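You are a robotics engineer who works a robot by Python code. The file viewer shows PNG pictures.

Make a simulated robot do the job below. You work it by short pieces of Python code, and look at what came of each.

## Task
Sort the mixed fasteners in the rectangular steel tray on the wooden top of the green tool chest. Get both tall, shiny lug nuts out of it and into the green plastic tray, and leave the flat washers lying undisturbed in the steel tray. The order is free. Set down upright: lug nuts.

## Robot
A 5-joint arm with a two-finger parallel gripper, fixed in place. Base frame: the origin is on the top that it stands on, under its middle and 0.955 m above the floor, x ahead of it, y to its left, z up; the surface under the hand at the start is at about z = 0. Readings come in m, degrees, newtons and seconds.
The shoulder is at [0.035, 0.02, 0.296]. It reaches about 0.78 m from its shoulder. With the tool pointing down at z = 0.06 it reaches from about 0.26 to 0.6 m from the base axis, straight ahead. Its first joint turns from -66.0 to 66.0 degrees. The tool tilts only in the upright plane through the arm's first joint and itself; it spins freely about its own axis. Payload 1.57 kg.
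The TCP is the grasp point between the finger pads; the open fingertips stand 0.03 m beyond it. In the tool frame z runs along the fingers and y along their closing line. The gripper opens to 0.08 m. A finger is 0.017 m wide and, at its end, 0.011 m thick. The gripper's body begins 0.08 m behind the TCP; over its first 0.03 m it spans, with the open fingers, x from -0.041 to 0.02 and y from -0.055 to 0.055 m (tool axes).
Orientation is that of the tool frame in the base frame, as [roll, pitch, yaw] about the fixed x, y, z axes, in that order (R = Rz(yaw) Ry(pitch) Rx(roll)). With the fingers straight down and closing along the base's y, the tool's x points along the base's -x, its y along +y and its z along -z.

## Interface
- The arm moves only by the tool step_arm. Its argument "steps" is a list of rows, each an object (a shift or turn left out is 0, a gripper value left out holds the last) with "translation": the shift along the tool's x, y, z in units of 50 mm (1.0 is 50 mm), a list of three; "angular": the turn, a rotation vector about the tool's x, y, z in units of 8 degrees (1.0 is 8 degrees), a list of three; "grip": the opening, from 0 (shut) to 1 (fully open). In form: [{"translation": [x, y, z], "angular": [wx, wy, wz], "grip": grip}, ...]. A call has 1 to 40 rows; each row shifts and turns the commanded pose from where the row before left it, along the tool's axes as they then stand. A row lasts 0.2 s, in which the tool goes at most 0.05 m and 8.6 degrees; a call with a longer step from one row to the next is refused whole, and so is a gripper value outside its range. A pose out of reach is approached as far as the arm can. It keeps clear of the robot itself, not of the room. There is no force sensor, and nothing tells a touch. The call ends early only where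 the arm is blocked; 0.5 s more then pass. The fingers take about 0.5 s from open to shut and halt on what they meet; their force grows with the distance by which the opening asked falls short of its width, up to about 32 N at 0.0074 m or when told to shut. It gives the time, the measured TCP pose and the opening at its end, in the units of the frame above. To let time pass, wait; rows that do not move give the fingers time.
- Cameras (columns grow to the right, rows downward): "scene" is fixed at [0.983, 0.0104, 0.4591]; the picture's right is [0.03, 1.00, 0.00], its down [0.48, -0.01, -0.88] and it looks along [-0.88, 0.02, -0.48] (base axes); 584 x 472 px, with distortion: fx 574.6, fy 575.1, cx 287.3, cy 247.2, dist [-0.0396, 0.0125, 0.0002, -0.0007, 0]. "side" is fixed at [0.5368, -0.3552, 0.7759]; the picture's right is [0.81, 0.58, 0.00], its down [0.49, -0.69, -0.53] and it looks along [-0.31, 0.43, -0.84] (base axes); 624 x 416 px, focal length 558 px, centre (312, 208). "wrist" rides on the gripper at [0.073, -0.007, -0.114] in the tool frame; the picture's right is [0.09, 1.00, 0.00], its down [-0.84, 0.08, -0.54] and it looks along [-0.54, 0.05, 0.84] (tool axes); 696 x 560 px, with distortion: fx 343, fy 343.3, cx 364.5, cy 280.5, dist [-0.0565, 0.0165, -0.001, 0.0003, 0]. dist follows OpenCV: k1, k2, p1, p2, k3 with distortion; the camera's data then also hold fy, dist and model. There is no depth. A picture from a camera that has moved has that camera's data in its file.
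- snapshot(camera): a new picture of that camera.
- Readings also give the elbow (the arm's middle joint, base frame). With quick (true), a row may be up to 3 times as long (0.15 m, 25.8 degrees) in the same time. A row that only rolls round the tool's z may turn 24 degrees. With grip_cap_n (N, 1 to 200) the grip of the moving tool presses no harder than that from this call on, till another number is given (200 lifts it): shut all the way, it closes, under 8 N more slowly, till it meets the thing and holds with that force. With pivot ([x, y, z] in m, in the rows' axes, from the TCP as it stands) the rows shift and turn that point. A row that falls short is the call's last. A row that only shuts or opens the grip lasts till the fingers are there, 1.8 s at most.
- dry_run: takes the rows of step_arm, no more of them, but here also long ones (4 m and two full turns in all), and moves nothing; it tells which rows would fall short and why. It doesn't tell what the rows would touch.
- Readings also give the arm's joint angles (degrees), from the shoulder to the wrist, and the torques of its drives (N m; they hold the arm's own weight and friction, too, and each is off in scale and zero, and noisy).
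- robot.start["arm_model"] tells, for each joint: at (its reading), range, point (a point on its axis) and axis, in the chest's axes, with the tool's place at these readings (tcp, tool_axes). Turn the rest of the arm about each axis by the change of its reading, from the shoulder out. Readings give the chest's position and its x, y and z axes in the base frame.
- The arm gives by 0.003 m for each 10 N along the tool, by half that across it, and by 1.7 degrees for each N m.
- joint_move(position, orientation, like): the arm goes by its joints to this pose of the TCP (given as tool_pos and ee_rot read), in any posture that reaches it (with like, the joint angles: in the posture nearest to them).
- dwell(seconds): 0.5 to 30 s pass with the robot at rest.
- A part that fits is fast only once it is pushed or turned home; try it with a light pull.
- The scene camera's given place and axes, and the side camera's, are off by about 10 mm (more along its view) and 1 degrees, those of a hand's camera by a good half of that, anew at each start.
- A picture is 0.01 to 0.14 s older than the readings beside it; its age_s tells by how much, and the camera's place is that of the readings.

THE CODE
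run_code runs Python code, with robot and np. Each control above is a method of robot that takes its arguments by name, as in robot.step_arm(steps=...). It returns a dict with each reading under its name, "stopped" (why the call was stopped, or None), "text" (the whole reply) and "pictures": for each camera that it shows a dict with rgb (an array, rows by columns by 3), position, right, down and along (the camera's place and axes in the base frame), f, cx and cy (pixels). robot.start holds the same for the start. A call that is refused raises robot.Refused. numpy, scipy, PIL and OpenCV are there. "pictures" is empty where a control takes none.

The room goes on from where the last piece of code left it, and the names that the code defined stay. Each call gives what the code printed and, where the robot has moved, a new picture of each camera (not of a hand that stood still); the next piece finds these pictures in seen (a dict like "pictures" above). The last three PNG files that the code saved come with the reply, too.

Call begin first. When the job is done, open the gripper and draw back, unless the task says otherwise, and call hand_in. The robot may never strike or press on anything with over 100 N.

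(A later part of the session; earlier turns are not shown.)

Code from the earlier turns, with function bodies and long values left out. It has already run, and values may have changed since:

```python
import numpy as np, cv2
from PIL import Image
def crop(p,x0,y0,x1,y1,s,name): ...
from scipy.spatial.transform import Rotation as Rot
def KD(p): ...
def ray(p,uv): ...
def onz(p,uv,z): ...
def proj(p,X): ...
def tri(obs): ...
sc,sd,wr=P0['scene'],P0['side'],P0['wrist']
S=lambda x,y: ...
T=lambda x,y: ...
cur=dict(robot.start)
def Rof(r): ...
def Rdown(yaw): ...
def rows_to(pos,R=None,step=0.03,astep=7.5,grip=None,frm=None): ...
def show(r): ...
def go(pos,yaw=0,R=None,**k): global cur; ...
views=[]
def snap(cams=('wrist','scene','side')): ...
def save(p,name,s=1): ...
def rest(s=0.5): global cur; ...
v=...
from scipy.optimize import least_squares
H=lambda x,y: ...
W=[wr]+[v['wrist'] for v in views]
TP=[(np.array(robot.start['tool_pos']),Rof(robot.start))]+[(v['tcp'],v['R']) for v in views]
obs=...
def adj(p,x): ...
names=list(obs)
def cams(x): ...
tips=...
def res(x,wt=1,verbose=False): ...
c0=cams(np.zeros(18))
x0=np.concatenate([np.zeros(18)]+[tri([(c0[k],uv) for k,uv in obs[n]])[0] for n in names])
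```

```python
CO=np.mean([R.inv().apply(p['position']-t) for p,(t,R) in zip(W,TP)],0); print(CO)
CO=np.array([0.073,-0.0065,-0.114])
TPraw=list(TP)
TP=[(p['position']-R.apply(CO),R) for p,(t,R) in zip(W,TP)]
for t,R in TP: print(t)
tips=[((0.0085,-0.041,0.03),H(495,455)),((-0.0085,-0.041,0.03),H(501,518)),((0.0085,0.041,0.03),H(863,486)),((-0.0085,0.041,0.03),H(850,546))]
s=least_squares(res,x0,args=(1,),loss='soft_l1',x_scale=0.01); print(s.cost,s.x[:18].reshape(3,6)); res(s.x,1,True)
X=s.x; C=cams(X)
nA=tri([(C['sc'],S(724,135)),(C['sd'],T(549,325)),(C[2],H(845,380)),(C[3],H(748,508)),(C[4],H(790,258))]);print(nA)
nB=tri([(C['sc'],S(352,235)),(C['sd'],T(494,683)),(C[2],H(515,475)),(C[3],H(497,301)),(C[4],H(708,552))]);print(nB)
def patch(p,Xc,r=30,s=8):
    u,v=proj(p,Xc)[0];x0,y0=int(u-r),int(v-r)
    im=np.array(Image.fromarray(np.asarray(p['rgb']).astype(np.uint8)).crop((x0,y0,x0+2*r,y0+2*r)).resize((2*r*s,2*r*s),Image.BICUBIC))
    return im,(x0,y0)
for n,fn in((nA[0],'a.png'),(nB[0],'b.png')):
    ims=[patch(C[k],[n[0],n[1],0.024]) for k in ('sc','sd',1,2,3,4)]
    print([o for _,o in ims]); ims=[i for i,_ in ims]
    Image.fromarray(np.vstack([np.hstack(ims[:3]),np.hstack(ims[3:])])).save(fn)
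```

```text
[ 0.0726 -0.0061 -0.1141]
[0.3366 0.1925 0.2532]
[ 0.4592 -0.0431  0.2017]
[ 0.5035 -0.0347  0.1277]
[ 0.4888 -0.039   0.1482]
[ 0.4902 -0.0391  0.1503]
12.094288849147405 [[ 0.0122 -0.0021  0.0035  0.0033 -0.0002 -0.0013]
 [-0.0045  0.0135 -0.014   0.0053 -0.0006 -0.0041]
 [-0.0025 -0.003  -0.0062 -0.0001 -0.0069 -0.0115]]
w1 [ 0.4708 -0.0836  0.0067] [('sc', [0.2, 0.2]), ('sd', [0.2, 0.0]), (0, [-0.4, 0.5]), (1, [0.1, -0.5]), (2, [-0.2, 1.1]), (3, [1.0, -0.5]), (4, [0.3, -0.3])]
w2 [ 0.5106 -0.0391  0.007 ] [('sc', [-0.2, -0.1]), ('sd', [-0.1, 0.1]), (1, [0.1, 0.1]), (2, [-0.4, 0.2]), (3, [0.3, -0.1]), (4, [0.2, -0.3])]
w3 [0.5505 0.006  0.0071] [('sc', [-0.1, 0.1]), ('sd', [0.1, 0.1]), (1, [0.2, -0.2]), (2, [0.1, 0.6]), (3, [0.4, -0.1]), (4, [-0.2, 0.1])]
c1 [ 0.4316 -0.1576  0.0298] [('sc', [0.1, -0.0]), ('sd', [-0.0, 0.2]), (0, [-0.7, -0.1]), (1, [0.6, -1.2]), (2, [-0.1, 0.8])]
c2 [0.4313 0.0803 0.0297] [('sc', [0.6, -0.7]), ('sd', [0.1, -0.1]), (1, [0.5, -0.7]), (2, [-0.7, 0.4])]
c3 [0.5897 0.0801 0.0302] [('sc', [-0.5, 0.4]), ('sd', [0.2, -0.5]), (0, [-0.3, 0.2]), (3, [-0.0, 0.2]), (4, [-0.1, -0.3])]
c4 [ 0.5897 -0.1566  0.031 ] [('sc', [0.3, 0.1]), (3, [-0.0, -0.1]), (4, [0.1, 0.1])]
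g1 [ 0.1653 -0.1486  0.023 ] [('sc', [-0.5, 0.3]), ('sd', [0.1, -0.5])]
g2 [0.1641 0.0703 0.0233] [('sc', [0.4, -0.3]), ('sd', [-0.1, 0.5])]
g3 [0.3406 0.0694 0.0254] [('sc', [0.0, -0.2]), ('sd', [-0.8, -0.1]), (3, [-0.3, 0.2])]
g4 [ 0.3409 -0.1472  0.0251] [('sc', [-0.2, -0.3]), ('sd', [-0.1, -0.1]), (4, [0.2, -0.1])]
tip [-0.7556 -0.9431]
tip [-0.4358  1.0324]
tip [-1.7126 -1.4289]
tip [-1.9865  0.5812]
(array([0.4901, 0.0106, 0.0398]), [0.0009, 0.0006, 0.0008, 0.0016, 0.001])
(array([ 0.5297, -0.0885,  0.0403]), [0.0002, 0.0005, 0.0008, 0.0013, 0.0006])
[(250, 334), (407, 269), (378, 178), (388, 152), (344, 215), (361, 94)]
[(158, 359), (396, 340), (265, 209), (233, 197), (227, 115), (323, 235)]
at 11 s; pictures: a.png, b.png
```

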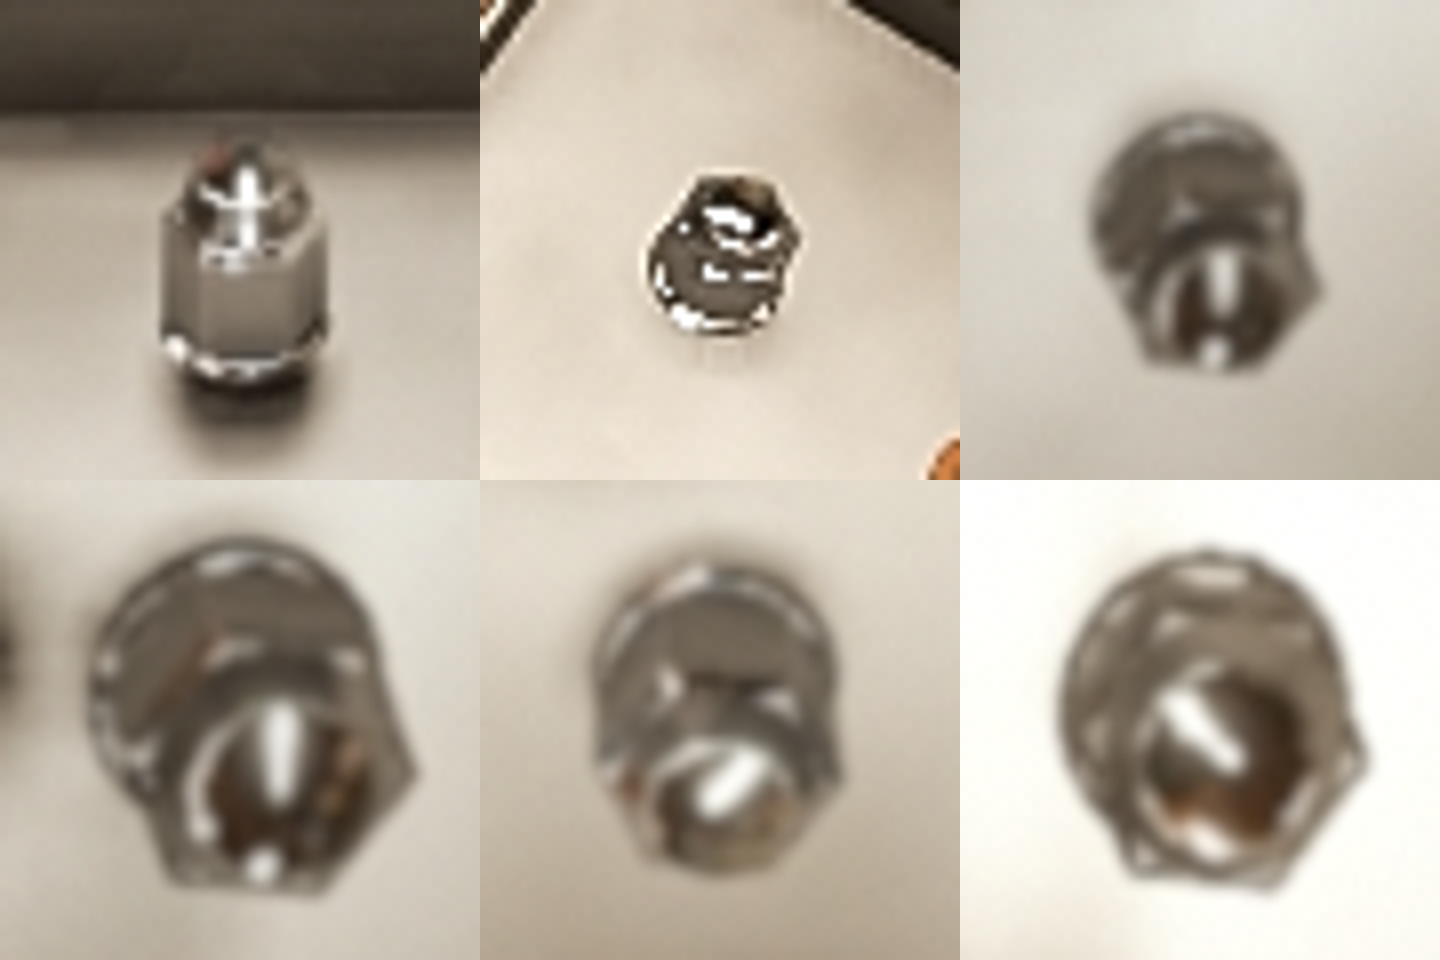

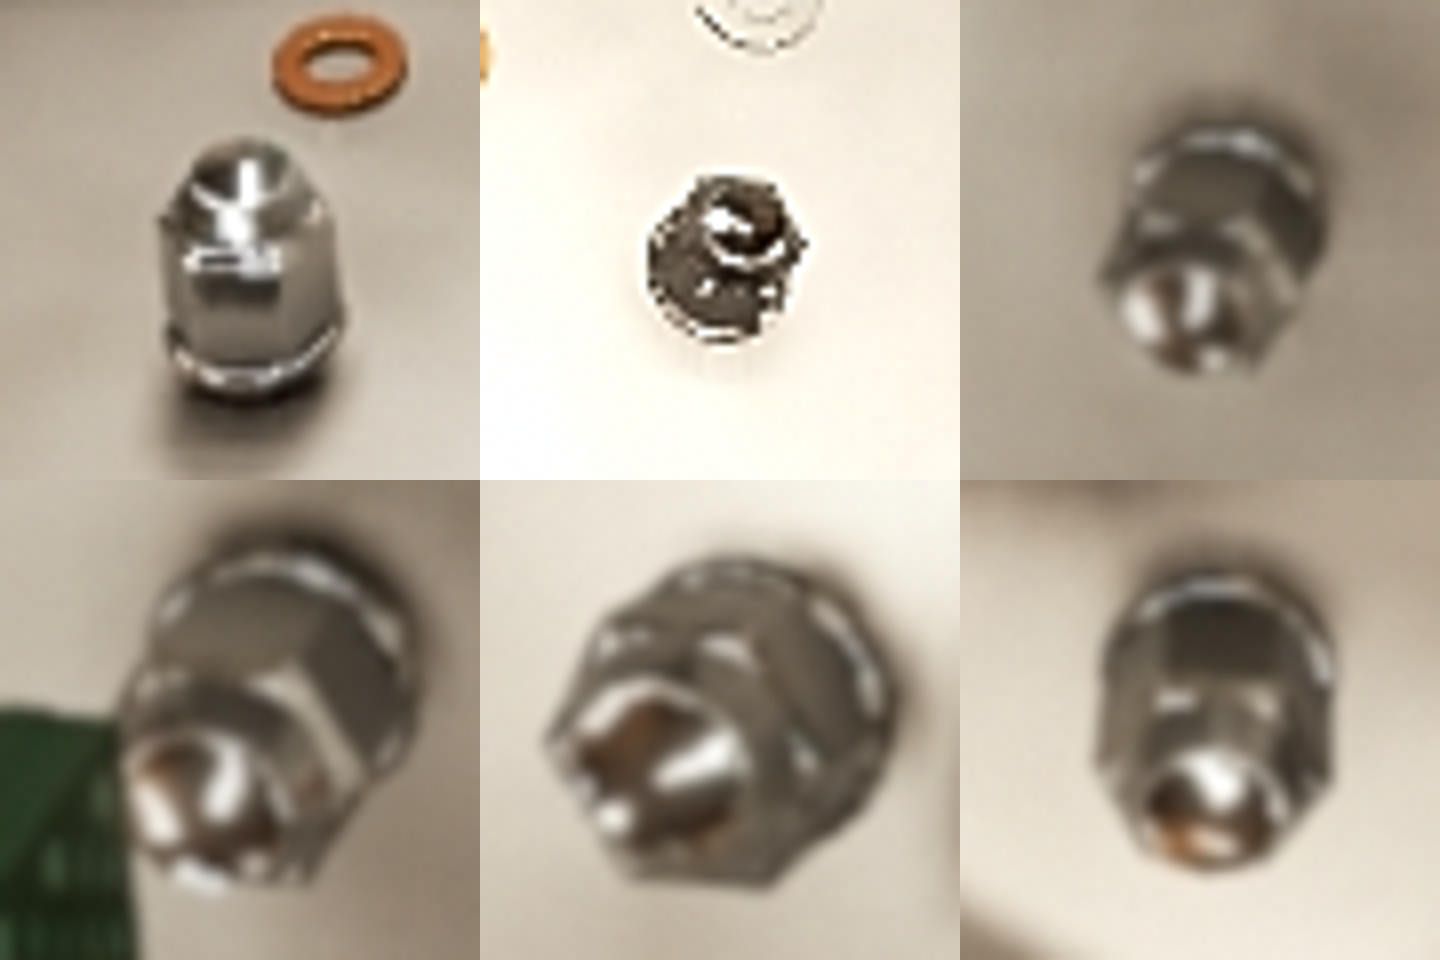

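```python
offA=[(250, 334), (407, 269), (378, 178), (388, 152), (344, 215), (361, 94)]
offB=[(158, 359), (396, 340), (265, 209), (233, 197), (227, 115), (323, 235)]
keys=['sc','sd',1,2,3,4]
def px(off,i,x,y): return (off[i][0]+(x-480*(i%3))/8-.5, off[i][1]+(y-480*(i//3))/8-.5)
cA=[(0,162,215),(0,328,215),(1,802,240),(1,697,177),(1,772,180),(2,1326,292),(2,1258,374),(2,1148,362),(3,420,775),(3,326,897),(3,168,884),(4,847,778),(4,598,768),(5,1372,763),(5,1278,893),(5,1130,877)]
cB=[(0,157,218),(1,808,243),(1,697,178),(1,774,182),(2,1096,278),(2,1256,374),(3,310,884),(4,543,742),(4,630,882),(4,772,888),(5,1093,768),(5,1336,782)]
fit={}
for nm,cs,off,n in(('A',cA,offA,nA[0]),('B',cB,offB,nB[0])):
    def f(q):
        a=q[4]+np.arange(6)*np.pi/3
        V=np.stack([q[0]+q[3]*np.cos(a),q[1]+q[3]*np.sin(a),np.full(6,q[2])],1)
        r=[]
        for i,x,y in cs:
            e=proj(C[keys[i]],V)-px(off,i,x,y); r+=list(e[np.argmin((e**2).sum(1))])
        return r
    o=least_squares(f,[n[0],n[1],.031,.012,np.pi/2],x_scale=[.001]*4+[.1]); fit[nm]=o.x
    print(nm,o.x[:4],np.degrees(o.x[4]),np.std(o.fun))
q=fit['A']
for nm,off,fn in(('A',offA,'a.png'),):
    q=fit[nm]; im,o=patch(C['sc'],[q[0],q[1],.024],r=22,s=20)
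    for z,r in((.005,.008),(.013,.0122),(q[2],.0122),(.04,.005)):
        a=np.linspace(0,2*np.pi,60); V=np.stack([q[0]+r*np.cos(a),q[1]+r*np.sin(a),np.full(60,z)],1)
        u=((proj(C['sc'],V)-o+.5)*20).astype(np.int32); cv2.polylines(im,[u],True,(0,255,0),1)
    Image.fromarray(im).save(fn)
```

```text
A [0.4907 0.0109 0.0314 0.0119] 91.03637932924937 0.43261506368538233
B [ 0.5309 -0.0886  0.0315  0.0118] 91.81223702208055 0.4484037163834627
at 11 s; pictures: a.png
```

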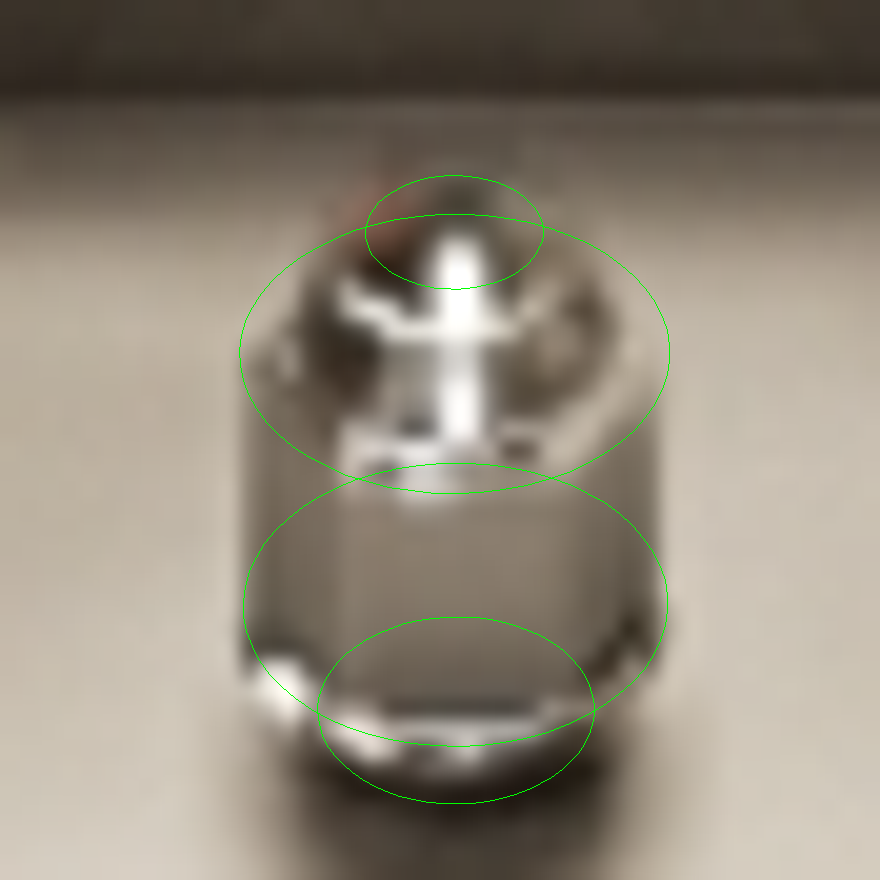

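```python
cmd=[np.array([0.4905,-0.0388,0.1505]),Rdown(-60)]
def mv(pos,yaw=None,settle=True,**k):
    global cur,cmd
    R=cmd[1] if yaw is None else Rdown(yaw)
    kw={a:k.pop(a) for a in ('grip_cap_n',) if a in k}
    cur=robot.step_arm(steps=rows_to(pos,R,frm=cmd,**k),**kw)
    if cur['stopped']: print('STOPPED',cur['text'])
    cmd=[np.array(pos,float),R]
    if settle: cur=robot.dwell(seconds=0.5)
    show(cur)
def look():
    v=snap(); v['w']=adj(v['wrist'],X[:6]); v['sc']=adj(v['scene'],X[6:12]); v['sd']=adj(v['side'],X[12:18])
    v['t']=v['wrist']['position']-v['R'].apply(CO); print('tcp by cam',v['t'],'cmd',cmd[0]); return v
def overlay(p,q,name,r=90,s=5,tool=None,dz=0):
    im,o=patch(p,[q[0],q[1],.028+dz],r=r,s=s)
    def pl(V,col): cv2.polylines(im,[((proj(p,V)-o+.5)*s).astype(np.int32)],True,col,1)
    a=q[4]+np.arange(6)*np.pi/3
    pl(np.stack([q[0]+q[3]*np.cos(a),q[1]+q[3]*np.sin(a),np.full(6,q[2]+dz)],1),(0,255,0))
    a=np.linspace(0,2*np.pi,40)
    pl(np.stack([q[0]+.0121*np.cos(a),q[1]+.0121*np.sin(a),np.full(40,.0125+dz)],1),(0,255,255))
    if tool is not None:
        h=tool['opening']/2
        for sg in(-1,1):
            pl(tool['t']+tool['R'].apply([[.0085,sg*h,.03],[-.0085,sg*h,.03],[-.0085,sg*(h+.011),.03],[.0085,sg*(h+.011),.03]]),(255,0,0))
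    if name: Image.fromarray(im).save(name)
    return im
A=fit['A'];B=fit['B']
mv([A[0],A[1],0.11],-29,step=0.015,grip=0.6)
mv([A[0],A[1],0.085],step=0.006)
v=look(); overlay(v['w'],A,'a.png',tool=v)
Image.fromarray(np.hstack([overlay(v[k],A,None,r=60,s=6,tool=v) for k in('sc','sd')])).save('b.png')
```

```text
{'stopped': None, 'time_s': 13.4, 'tool_pos': [0.4891, 0.0105, 0.1106], 'ee_rot': [-179.8, -0.3, 151.2], 'opening': 0.0479, 'joint angles': [-1.2, 40.9, 0.0, 83.1, 0.0, 56.3, 30.0], 'joint torques': [-0.26, -7.37, -0.27, -3.62, -0.05, 0.04, 0.03]}
{'stopped': None, 'time_s': 15.2, 'tool_pos': [0.4892, 0.0108, 0.0836], 'ee_rot': [-179.8, -0.3, 151.2], 'opening': 0.0479, 'joint angles': [-1.2, 44.1, 0.0, 83.3, 0.0, 52.8, 30.0], 'joint torques': [-0.28, -7.51, -0.34, -3.51, -0.06, 0.0, 0.0]}
tcp by cam [0.4899 0.0116 0.0831] cmd [0.4907 0.0109 0.085 ]
at 15 s; pictures: scene, wrist, side, a.png, b.png
```

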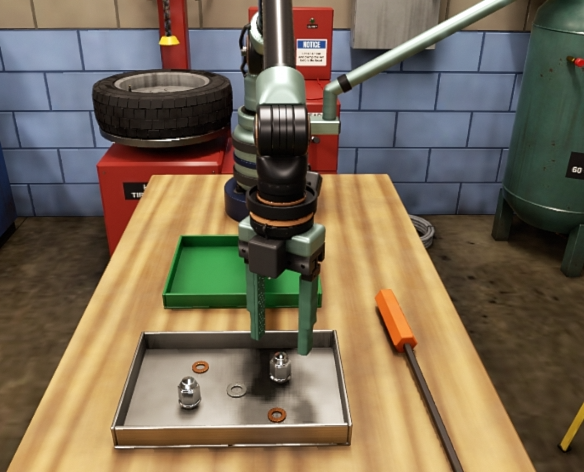

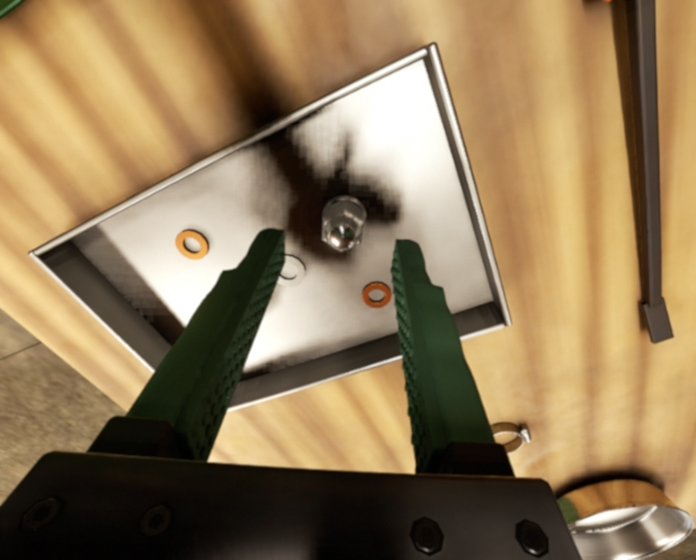

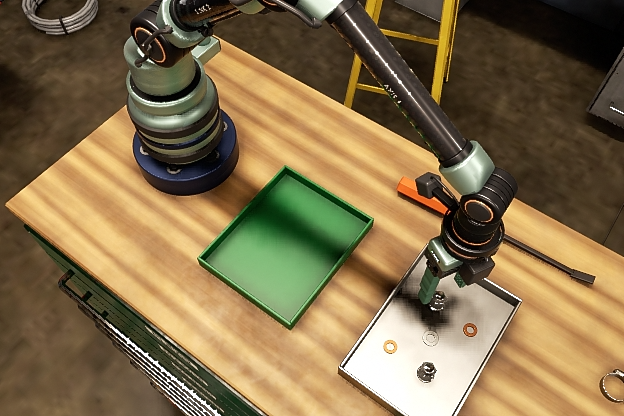

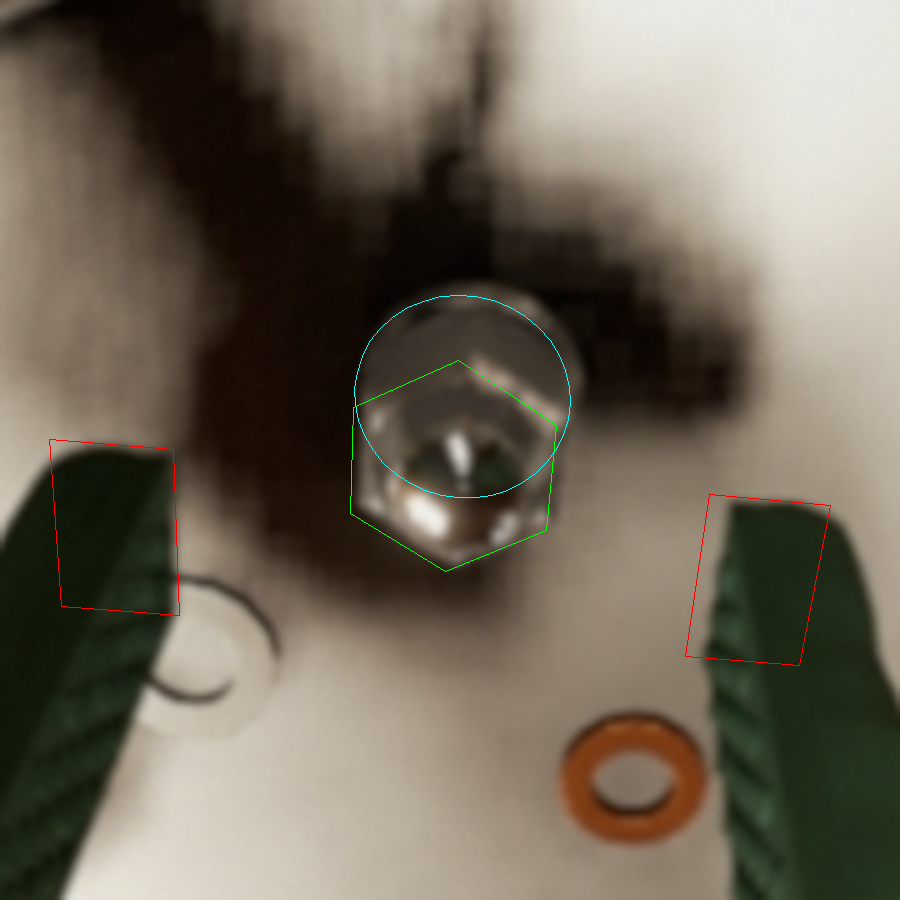

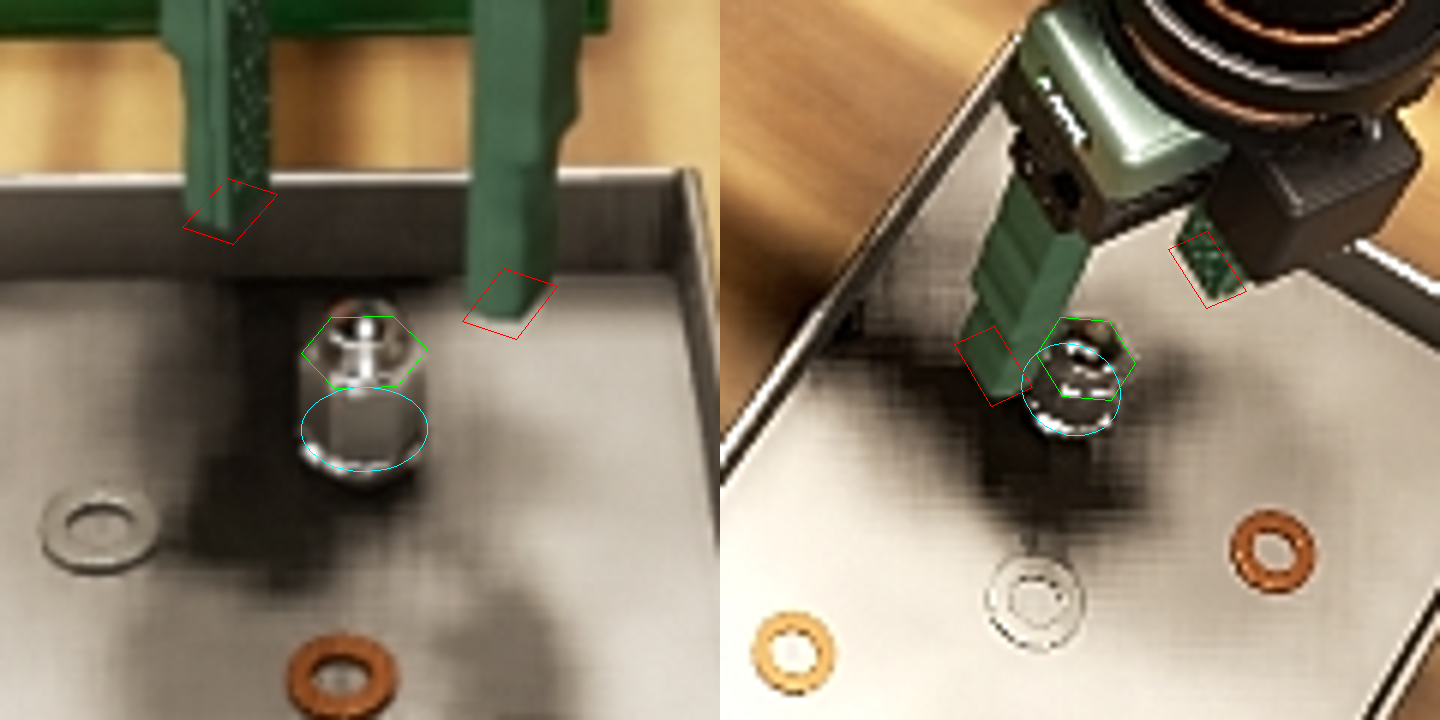

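```python
mv([A[0]+.0003,A[1],0.048],step=0.005)
def check(q,dz=0):
    v=look(); a=overlay(v['w'],q,None,r=90,s=4,tool=v,dz=dz)
    Image.fromarray(np.hstack([a]+[overlay(v[k],q,None,r=45,s=8,tool=v,dz=dz) for k in('sc',)])).save('a.png'); return v
v=check(A)
```

```text
{'stopped': None, 'time_s': 17.7, 'tool_pos': [0.4893, 0.0096, 0.0478], 'ee_rot': [-179.8, -0.3, 151.2], 'opening': 0.0479, 'joint angles': [-1.2, 49.0, 0.0, 83.0, 0.0, 48.3, 30.0], 'joint torques': [0.03, -7.66, -0.22, -3.21, -0.05, 0.02, -0.01]}
tcp by cam [0.4899 0.0116 0.0471] cmd [0.491  0.0109 0.048 ]
at 18 s; pictures: scene, wrist, side, a.png
```

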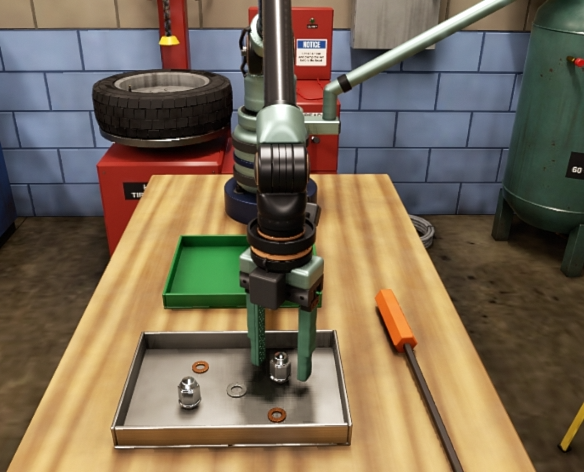

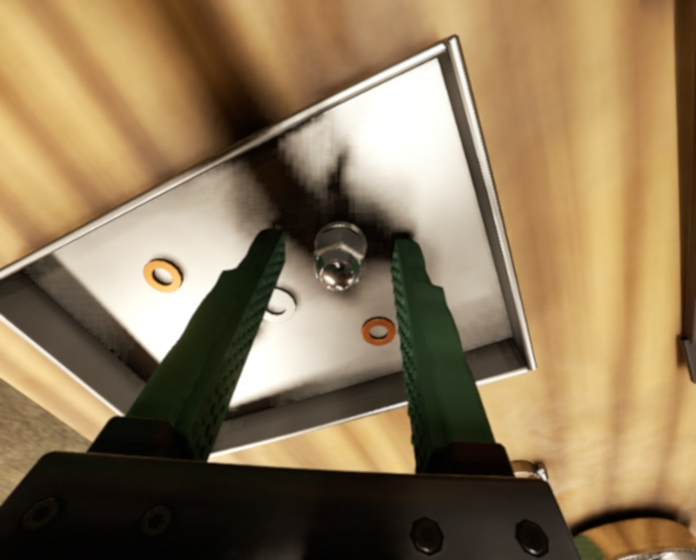

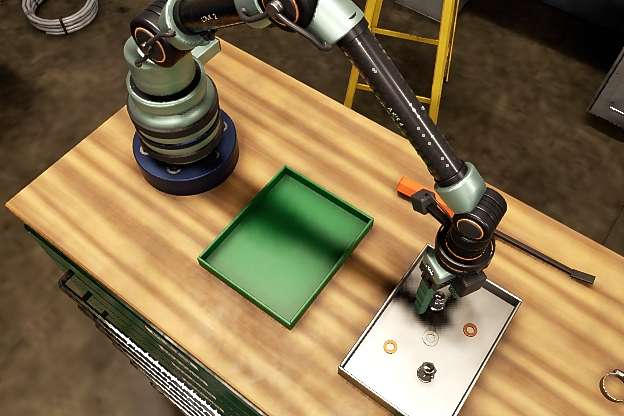

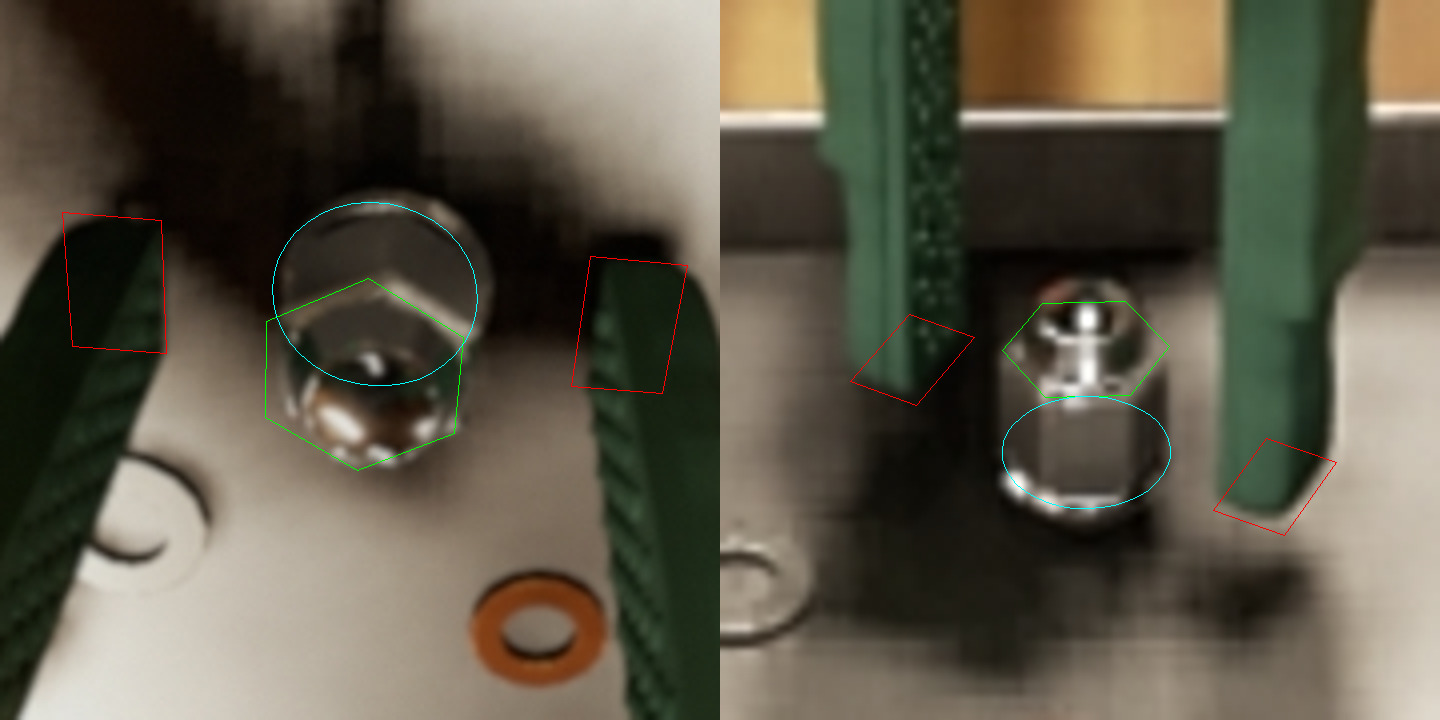

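```python
def grip(seq,**k):
    global cur
    cur=robot.step_arm(steps=[{'grip':g} for g in seq],**k); show(cur)
grip([0.45,0.36],grip_cap_n=18); grip([0.0,0.0]); rest()
v=check(A); gA=v
```

```text
{'stopped': None, 'time_s': 18.7, 'tool_pos': [0.4893, 0.0096, 0.0478], 'ee_rot': [-179.8, -0.3, 151.2], 'opening': 0.0289, 'joint angles': [-1.2, 49.0, 0.0, 83.0, 0.0, 48.3, 30.0], 'joint torques': [-0.36, -7.37, -0.2, -3.33, -0.07, -0.02, -0.01]}
{'stopped': None, 'time_s': 19.7, 'tool_pos': [0.4893, 0.0096, 0.0478], 'ee_rot': [-179.8, -0.3, 151.2], 'opening': 0.0196, 'joint angles': [-1.2, 49.0, 0.0, 83.0, 0.0, 48.2, 30.0], 'joint torques': [-0.02, -7.51, -0.23, -3.3, -0.05, -0.01, -0.01]}
{'stopped': None, 'time_s': 20.2, 'tool_pos': [0.4893, 0.0096, 0.0478], 'ee_rot': [-179.8, -0.3, 151.2], 'opening': 0.0196, 'joint angles': [-1.2, 49.0, 0.0, 83.0, 0.0, 48.2, 30.0], 'joint torques': [-0.13, -7.72, -0.21, -3.45, -0.05, -0.02, 0.0]}
tcp by cam [0.49   0.0116 0.0471] cmd [0.491  0.0109 0.048 ]
at 20 s; pictures: scene, wrist, side, a.png
```

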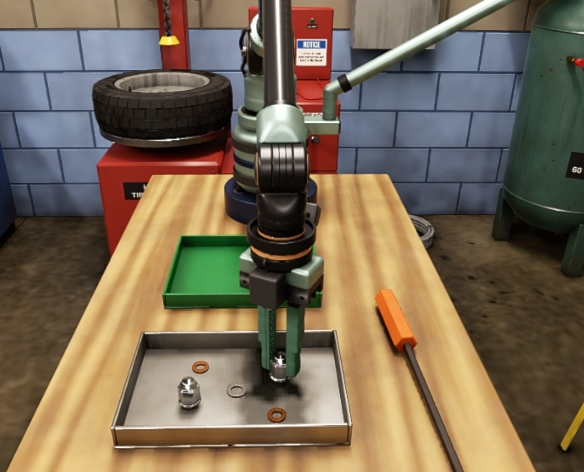

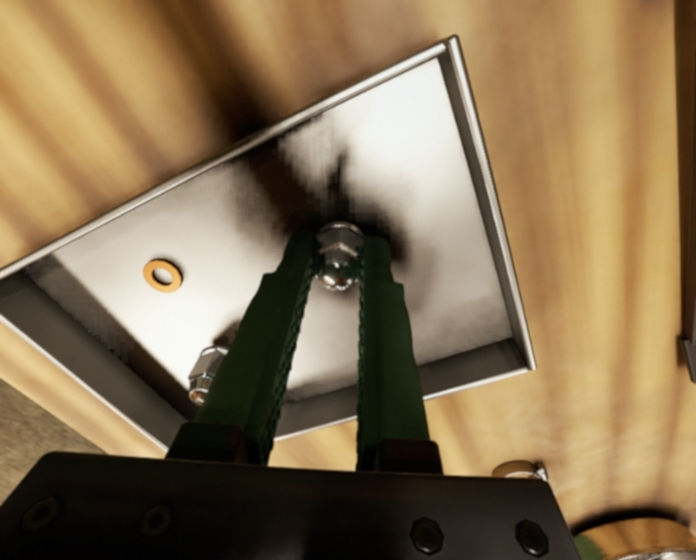

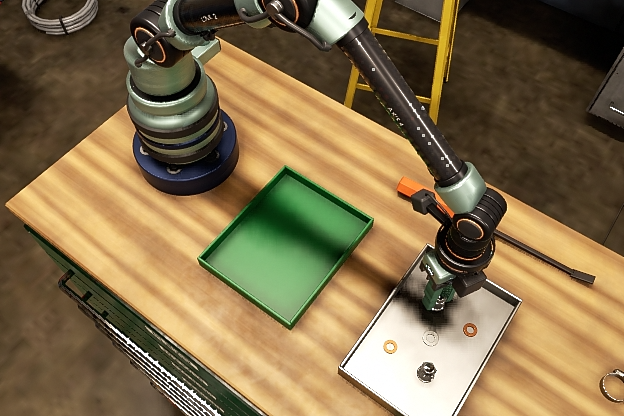

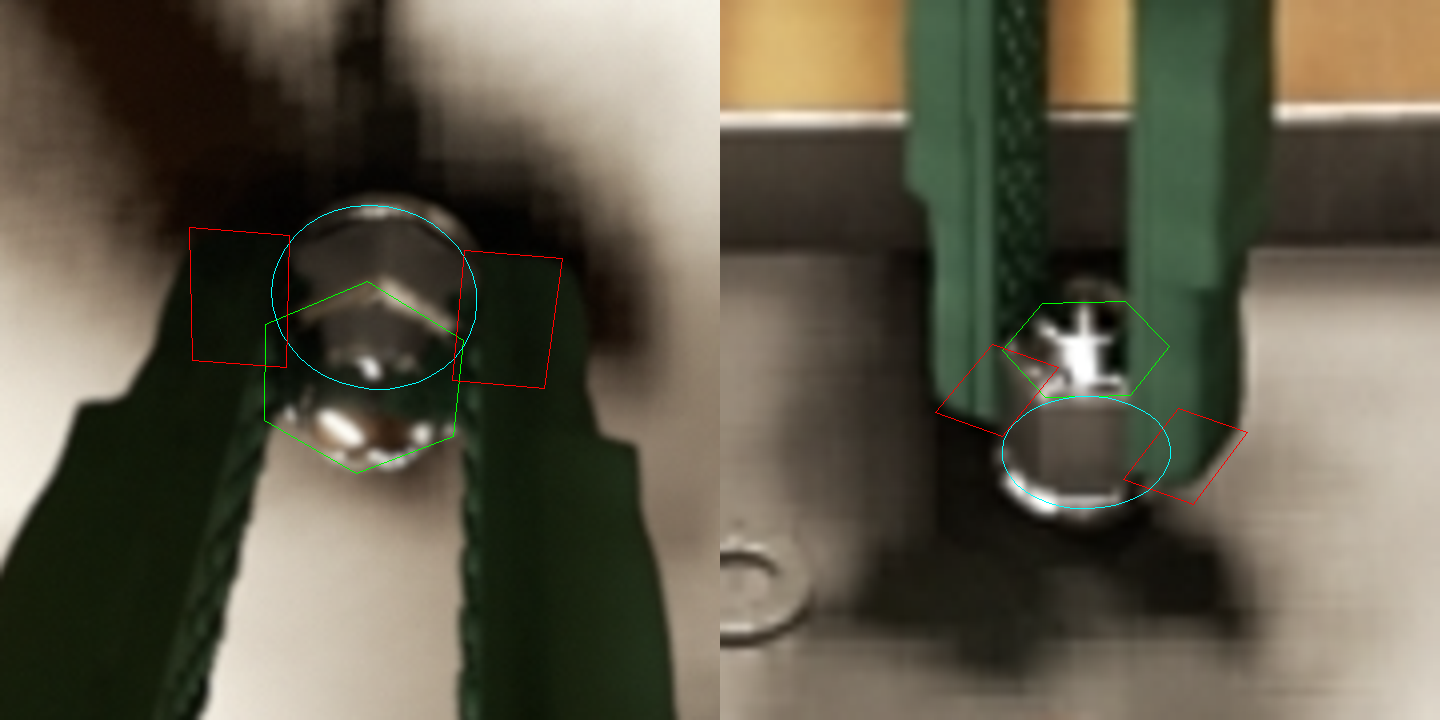

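```python
mv([cmd[0][0],cmd[0][1],0.06],step=0.004,settle=False)
mv([cmd[0][0],cmd[0][1],0.115],step=0.01)
v=check(A,dz=0.115-0.048)
```

```text
{'stopped': None, 'time_s': 21.1, 'tool_pos': [0.4902, 0.0109, 0.0612], 'ee_rot': [-179.8, -0.3, 151.2], 'opening': 0.0196, 'joint angles': [-1.2, 47.4, 0.0, 83.1, 0.0, 49.7, 30.0], 'joint torques': [-0.14, -7.5, -0.13, -3.54, -0.04, 0.1, 0.0]}
{'stopped': None, 'time_s': 23.2, 'tool_pos': [0.4905, 0.0121, 0.1147], 'ee_rot': [-179.8, -0.3, 151.2], 'opening': 0.0196, 'joint angles': [-1.3, 40.6, 0.0, 82.7, 0.0, 56.9, 30.1], 'joint torques': [-0.15, -7.29, -0.22, -3.64, -0.05, -0.02, -0.01]}
tcp by cam [0.49   0.0118 0.1147] cmd [0.491  0.0109 0.115 ]
at 23 s; pictures: scene, wrist, side, a.png
```

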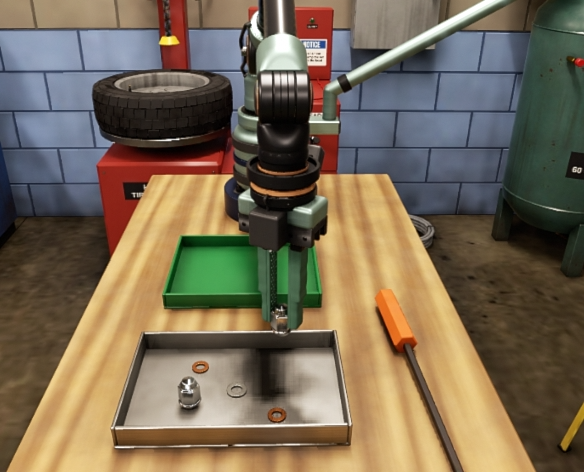

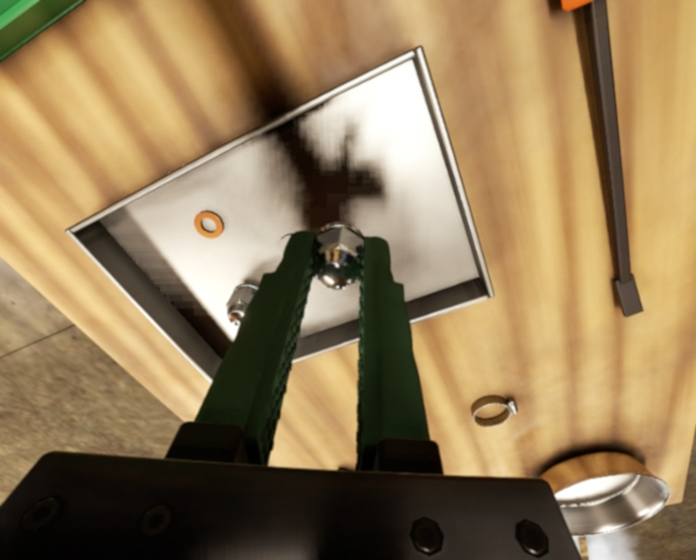

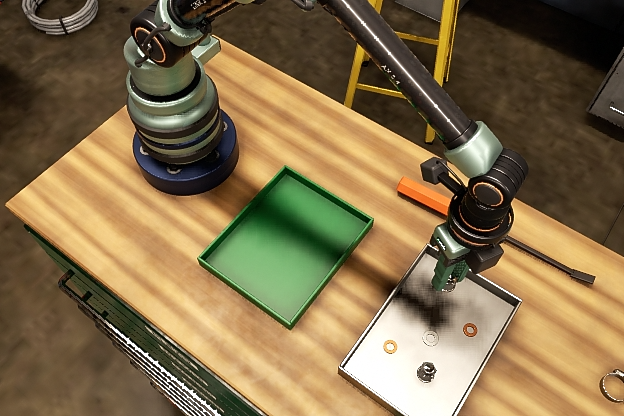

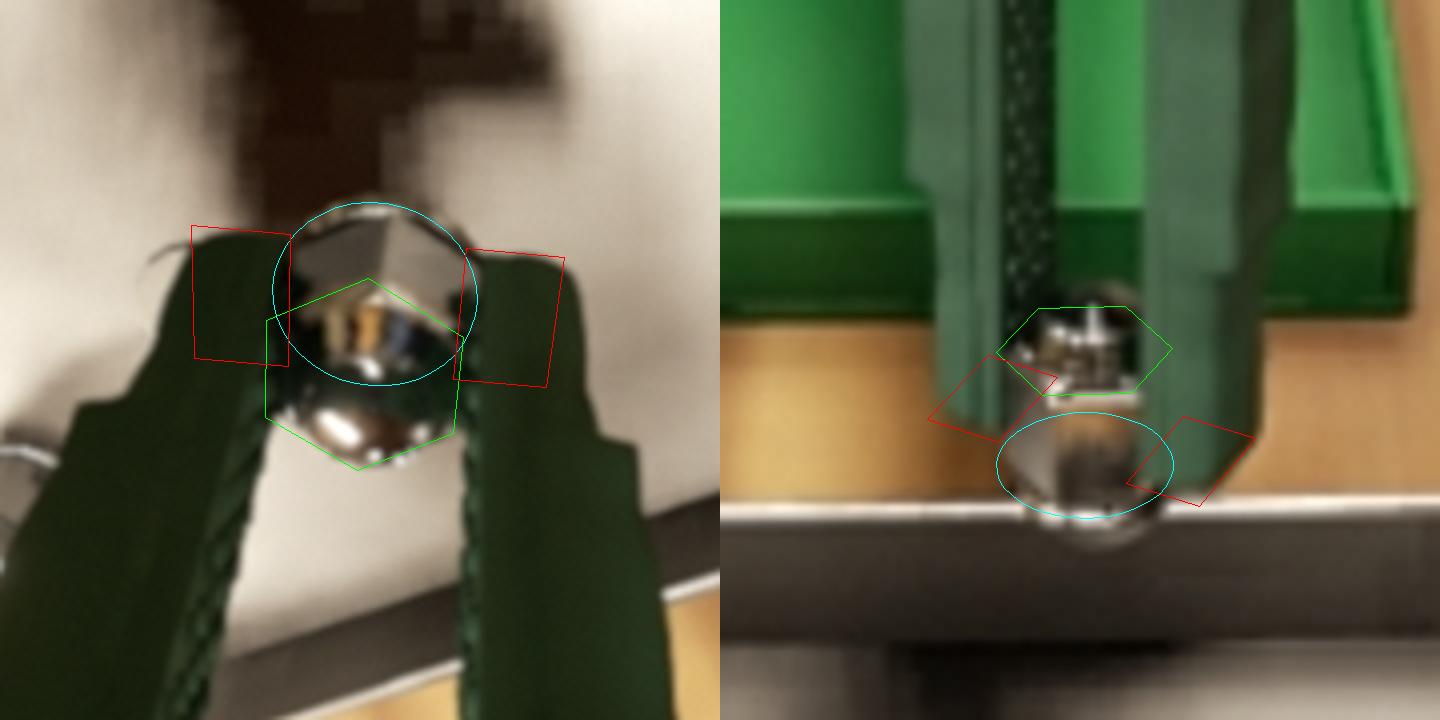

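```python
PA=np.array([0.285,0.005])
r=robot.dry_run(steps=rows_to([*PA,0.115],frm=cmd,step=0.02)+rows_to([*PA,0.043],frm=(np.array([*PA,0.115]),cmd[1]),step=0.02)); print(r['text'])
mv([*PA,0.115],step=0.015)
v=look(); vg1=v; save(v['w'],'a.png',2); crop(sc,150,220,340,320,7,'b.png'); crop(sd,190,155,385,335,6,'c.png')
```

```text
every row is in reach
{'stopped': None, 'time_s': 26.8, 'tool_pos': [0.285, 0.0032, 0.1176], 'ee_rot': [-179.8, -0.3, 151.2], 'opening': 0.0196, 'joint angles': [-0.5, 2.9, 0.0, 138.2, 0.0, 39.1, 29.3], 'joint torques': [-0.2, -3.33, -0.27, -2.86, -0.04, -0.02, 0.01]}
tcp by cam [0.2848 0.0042 0.1158] cmd [0.285 0.005 0.115]
at 27 s; pictures: scene, wrist, side, a.png, b.png, c.png
```

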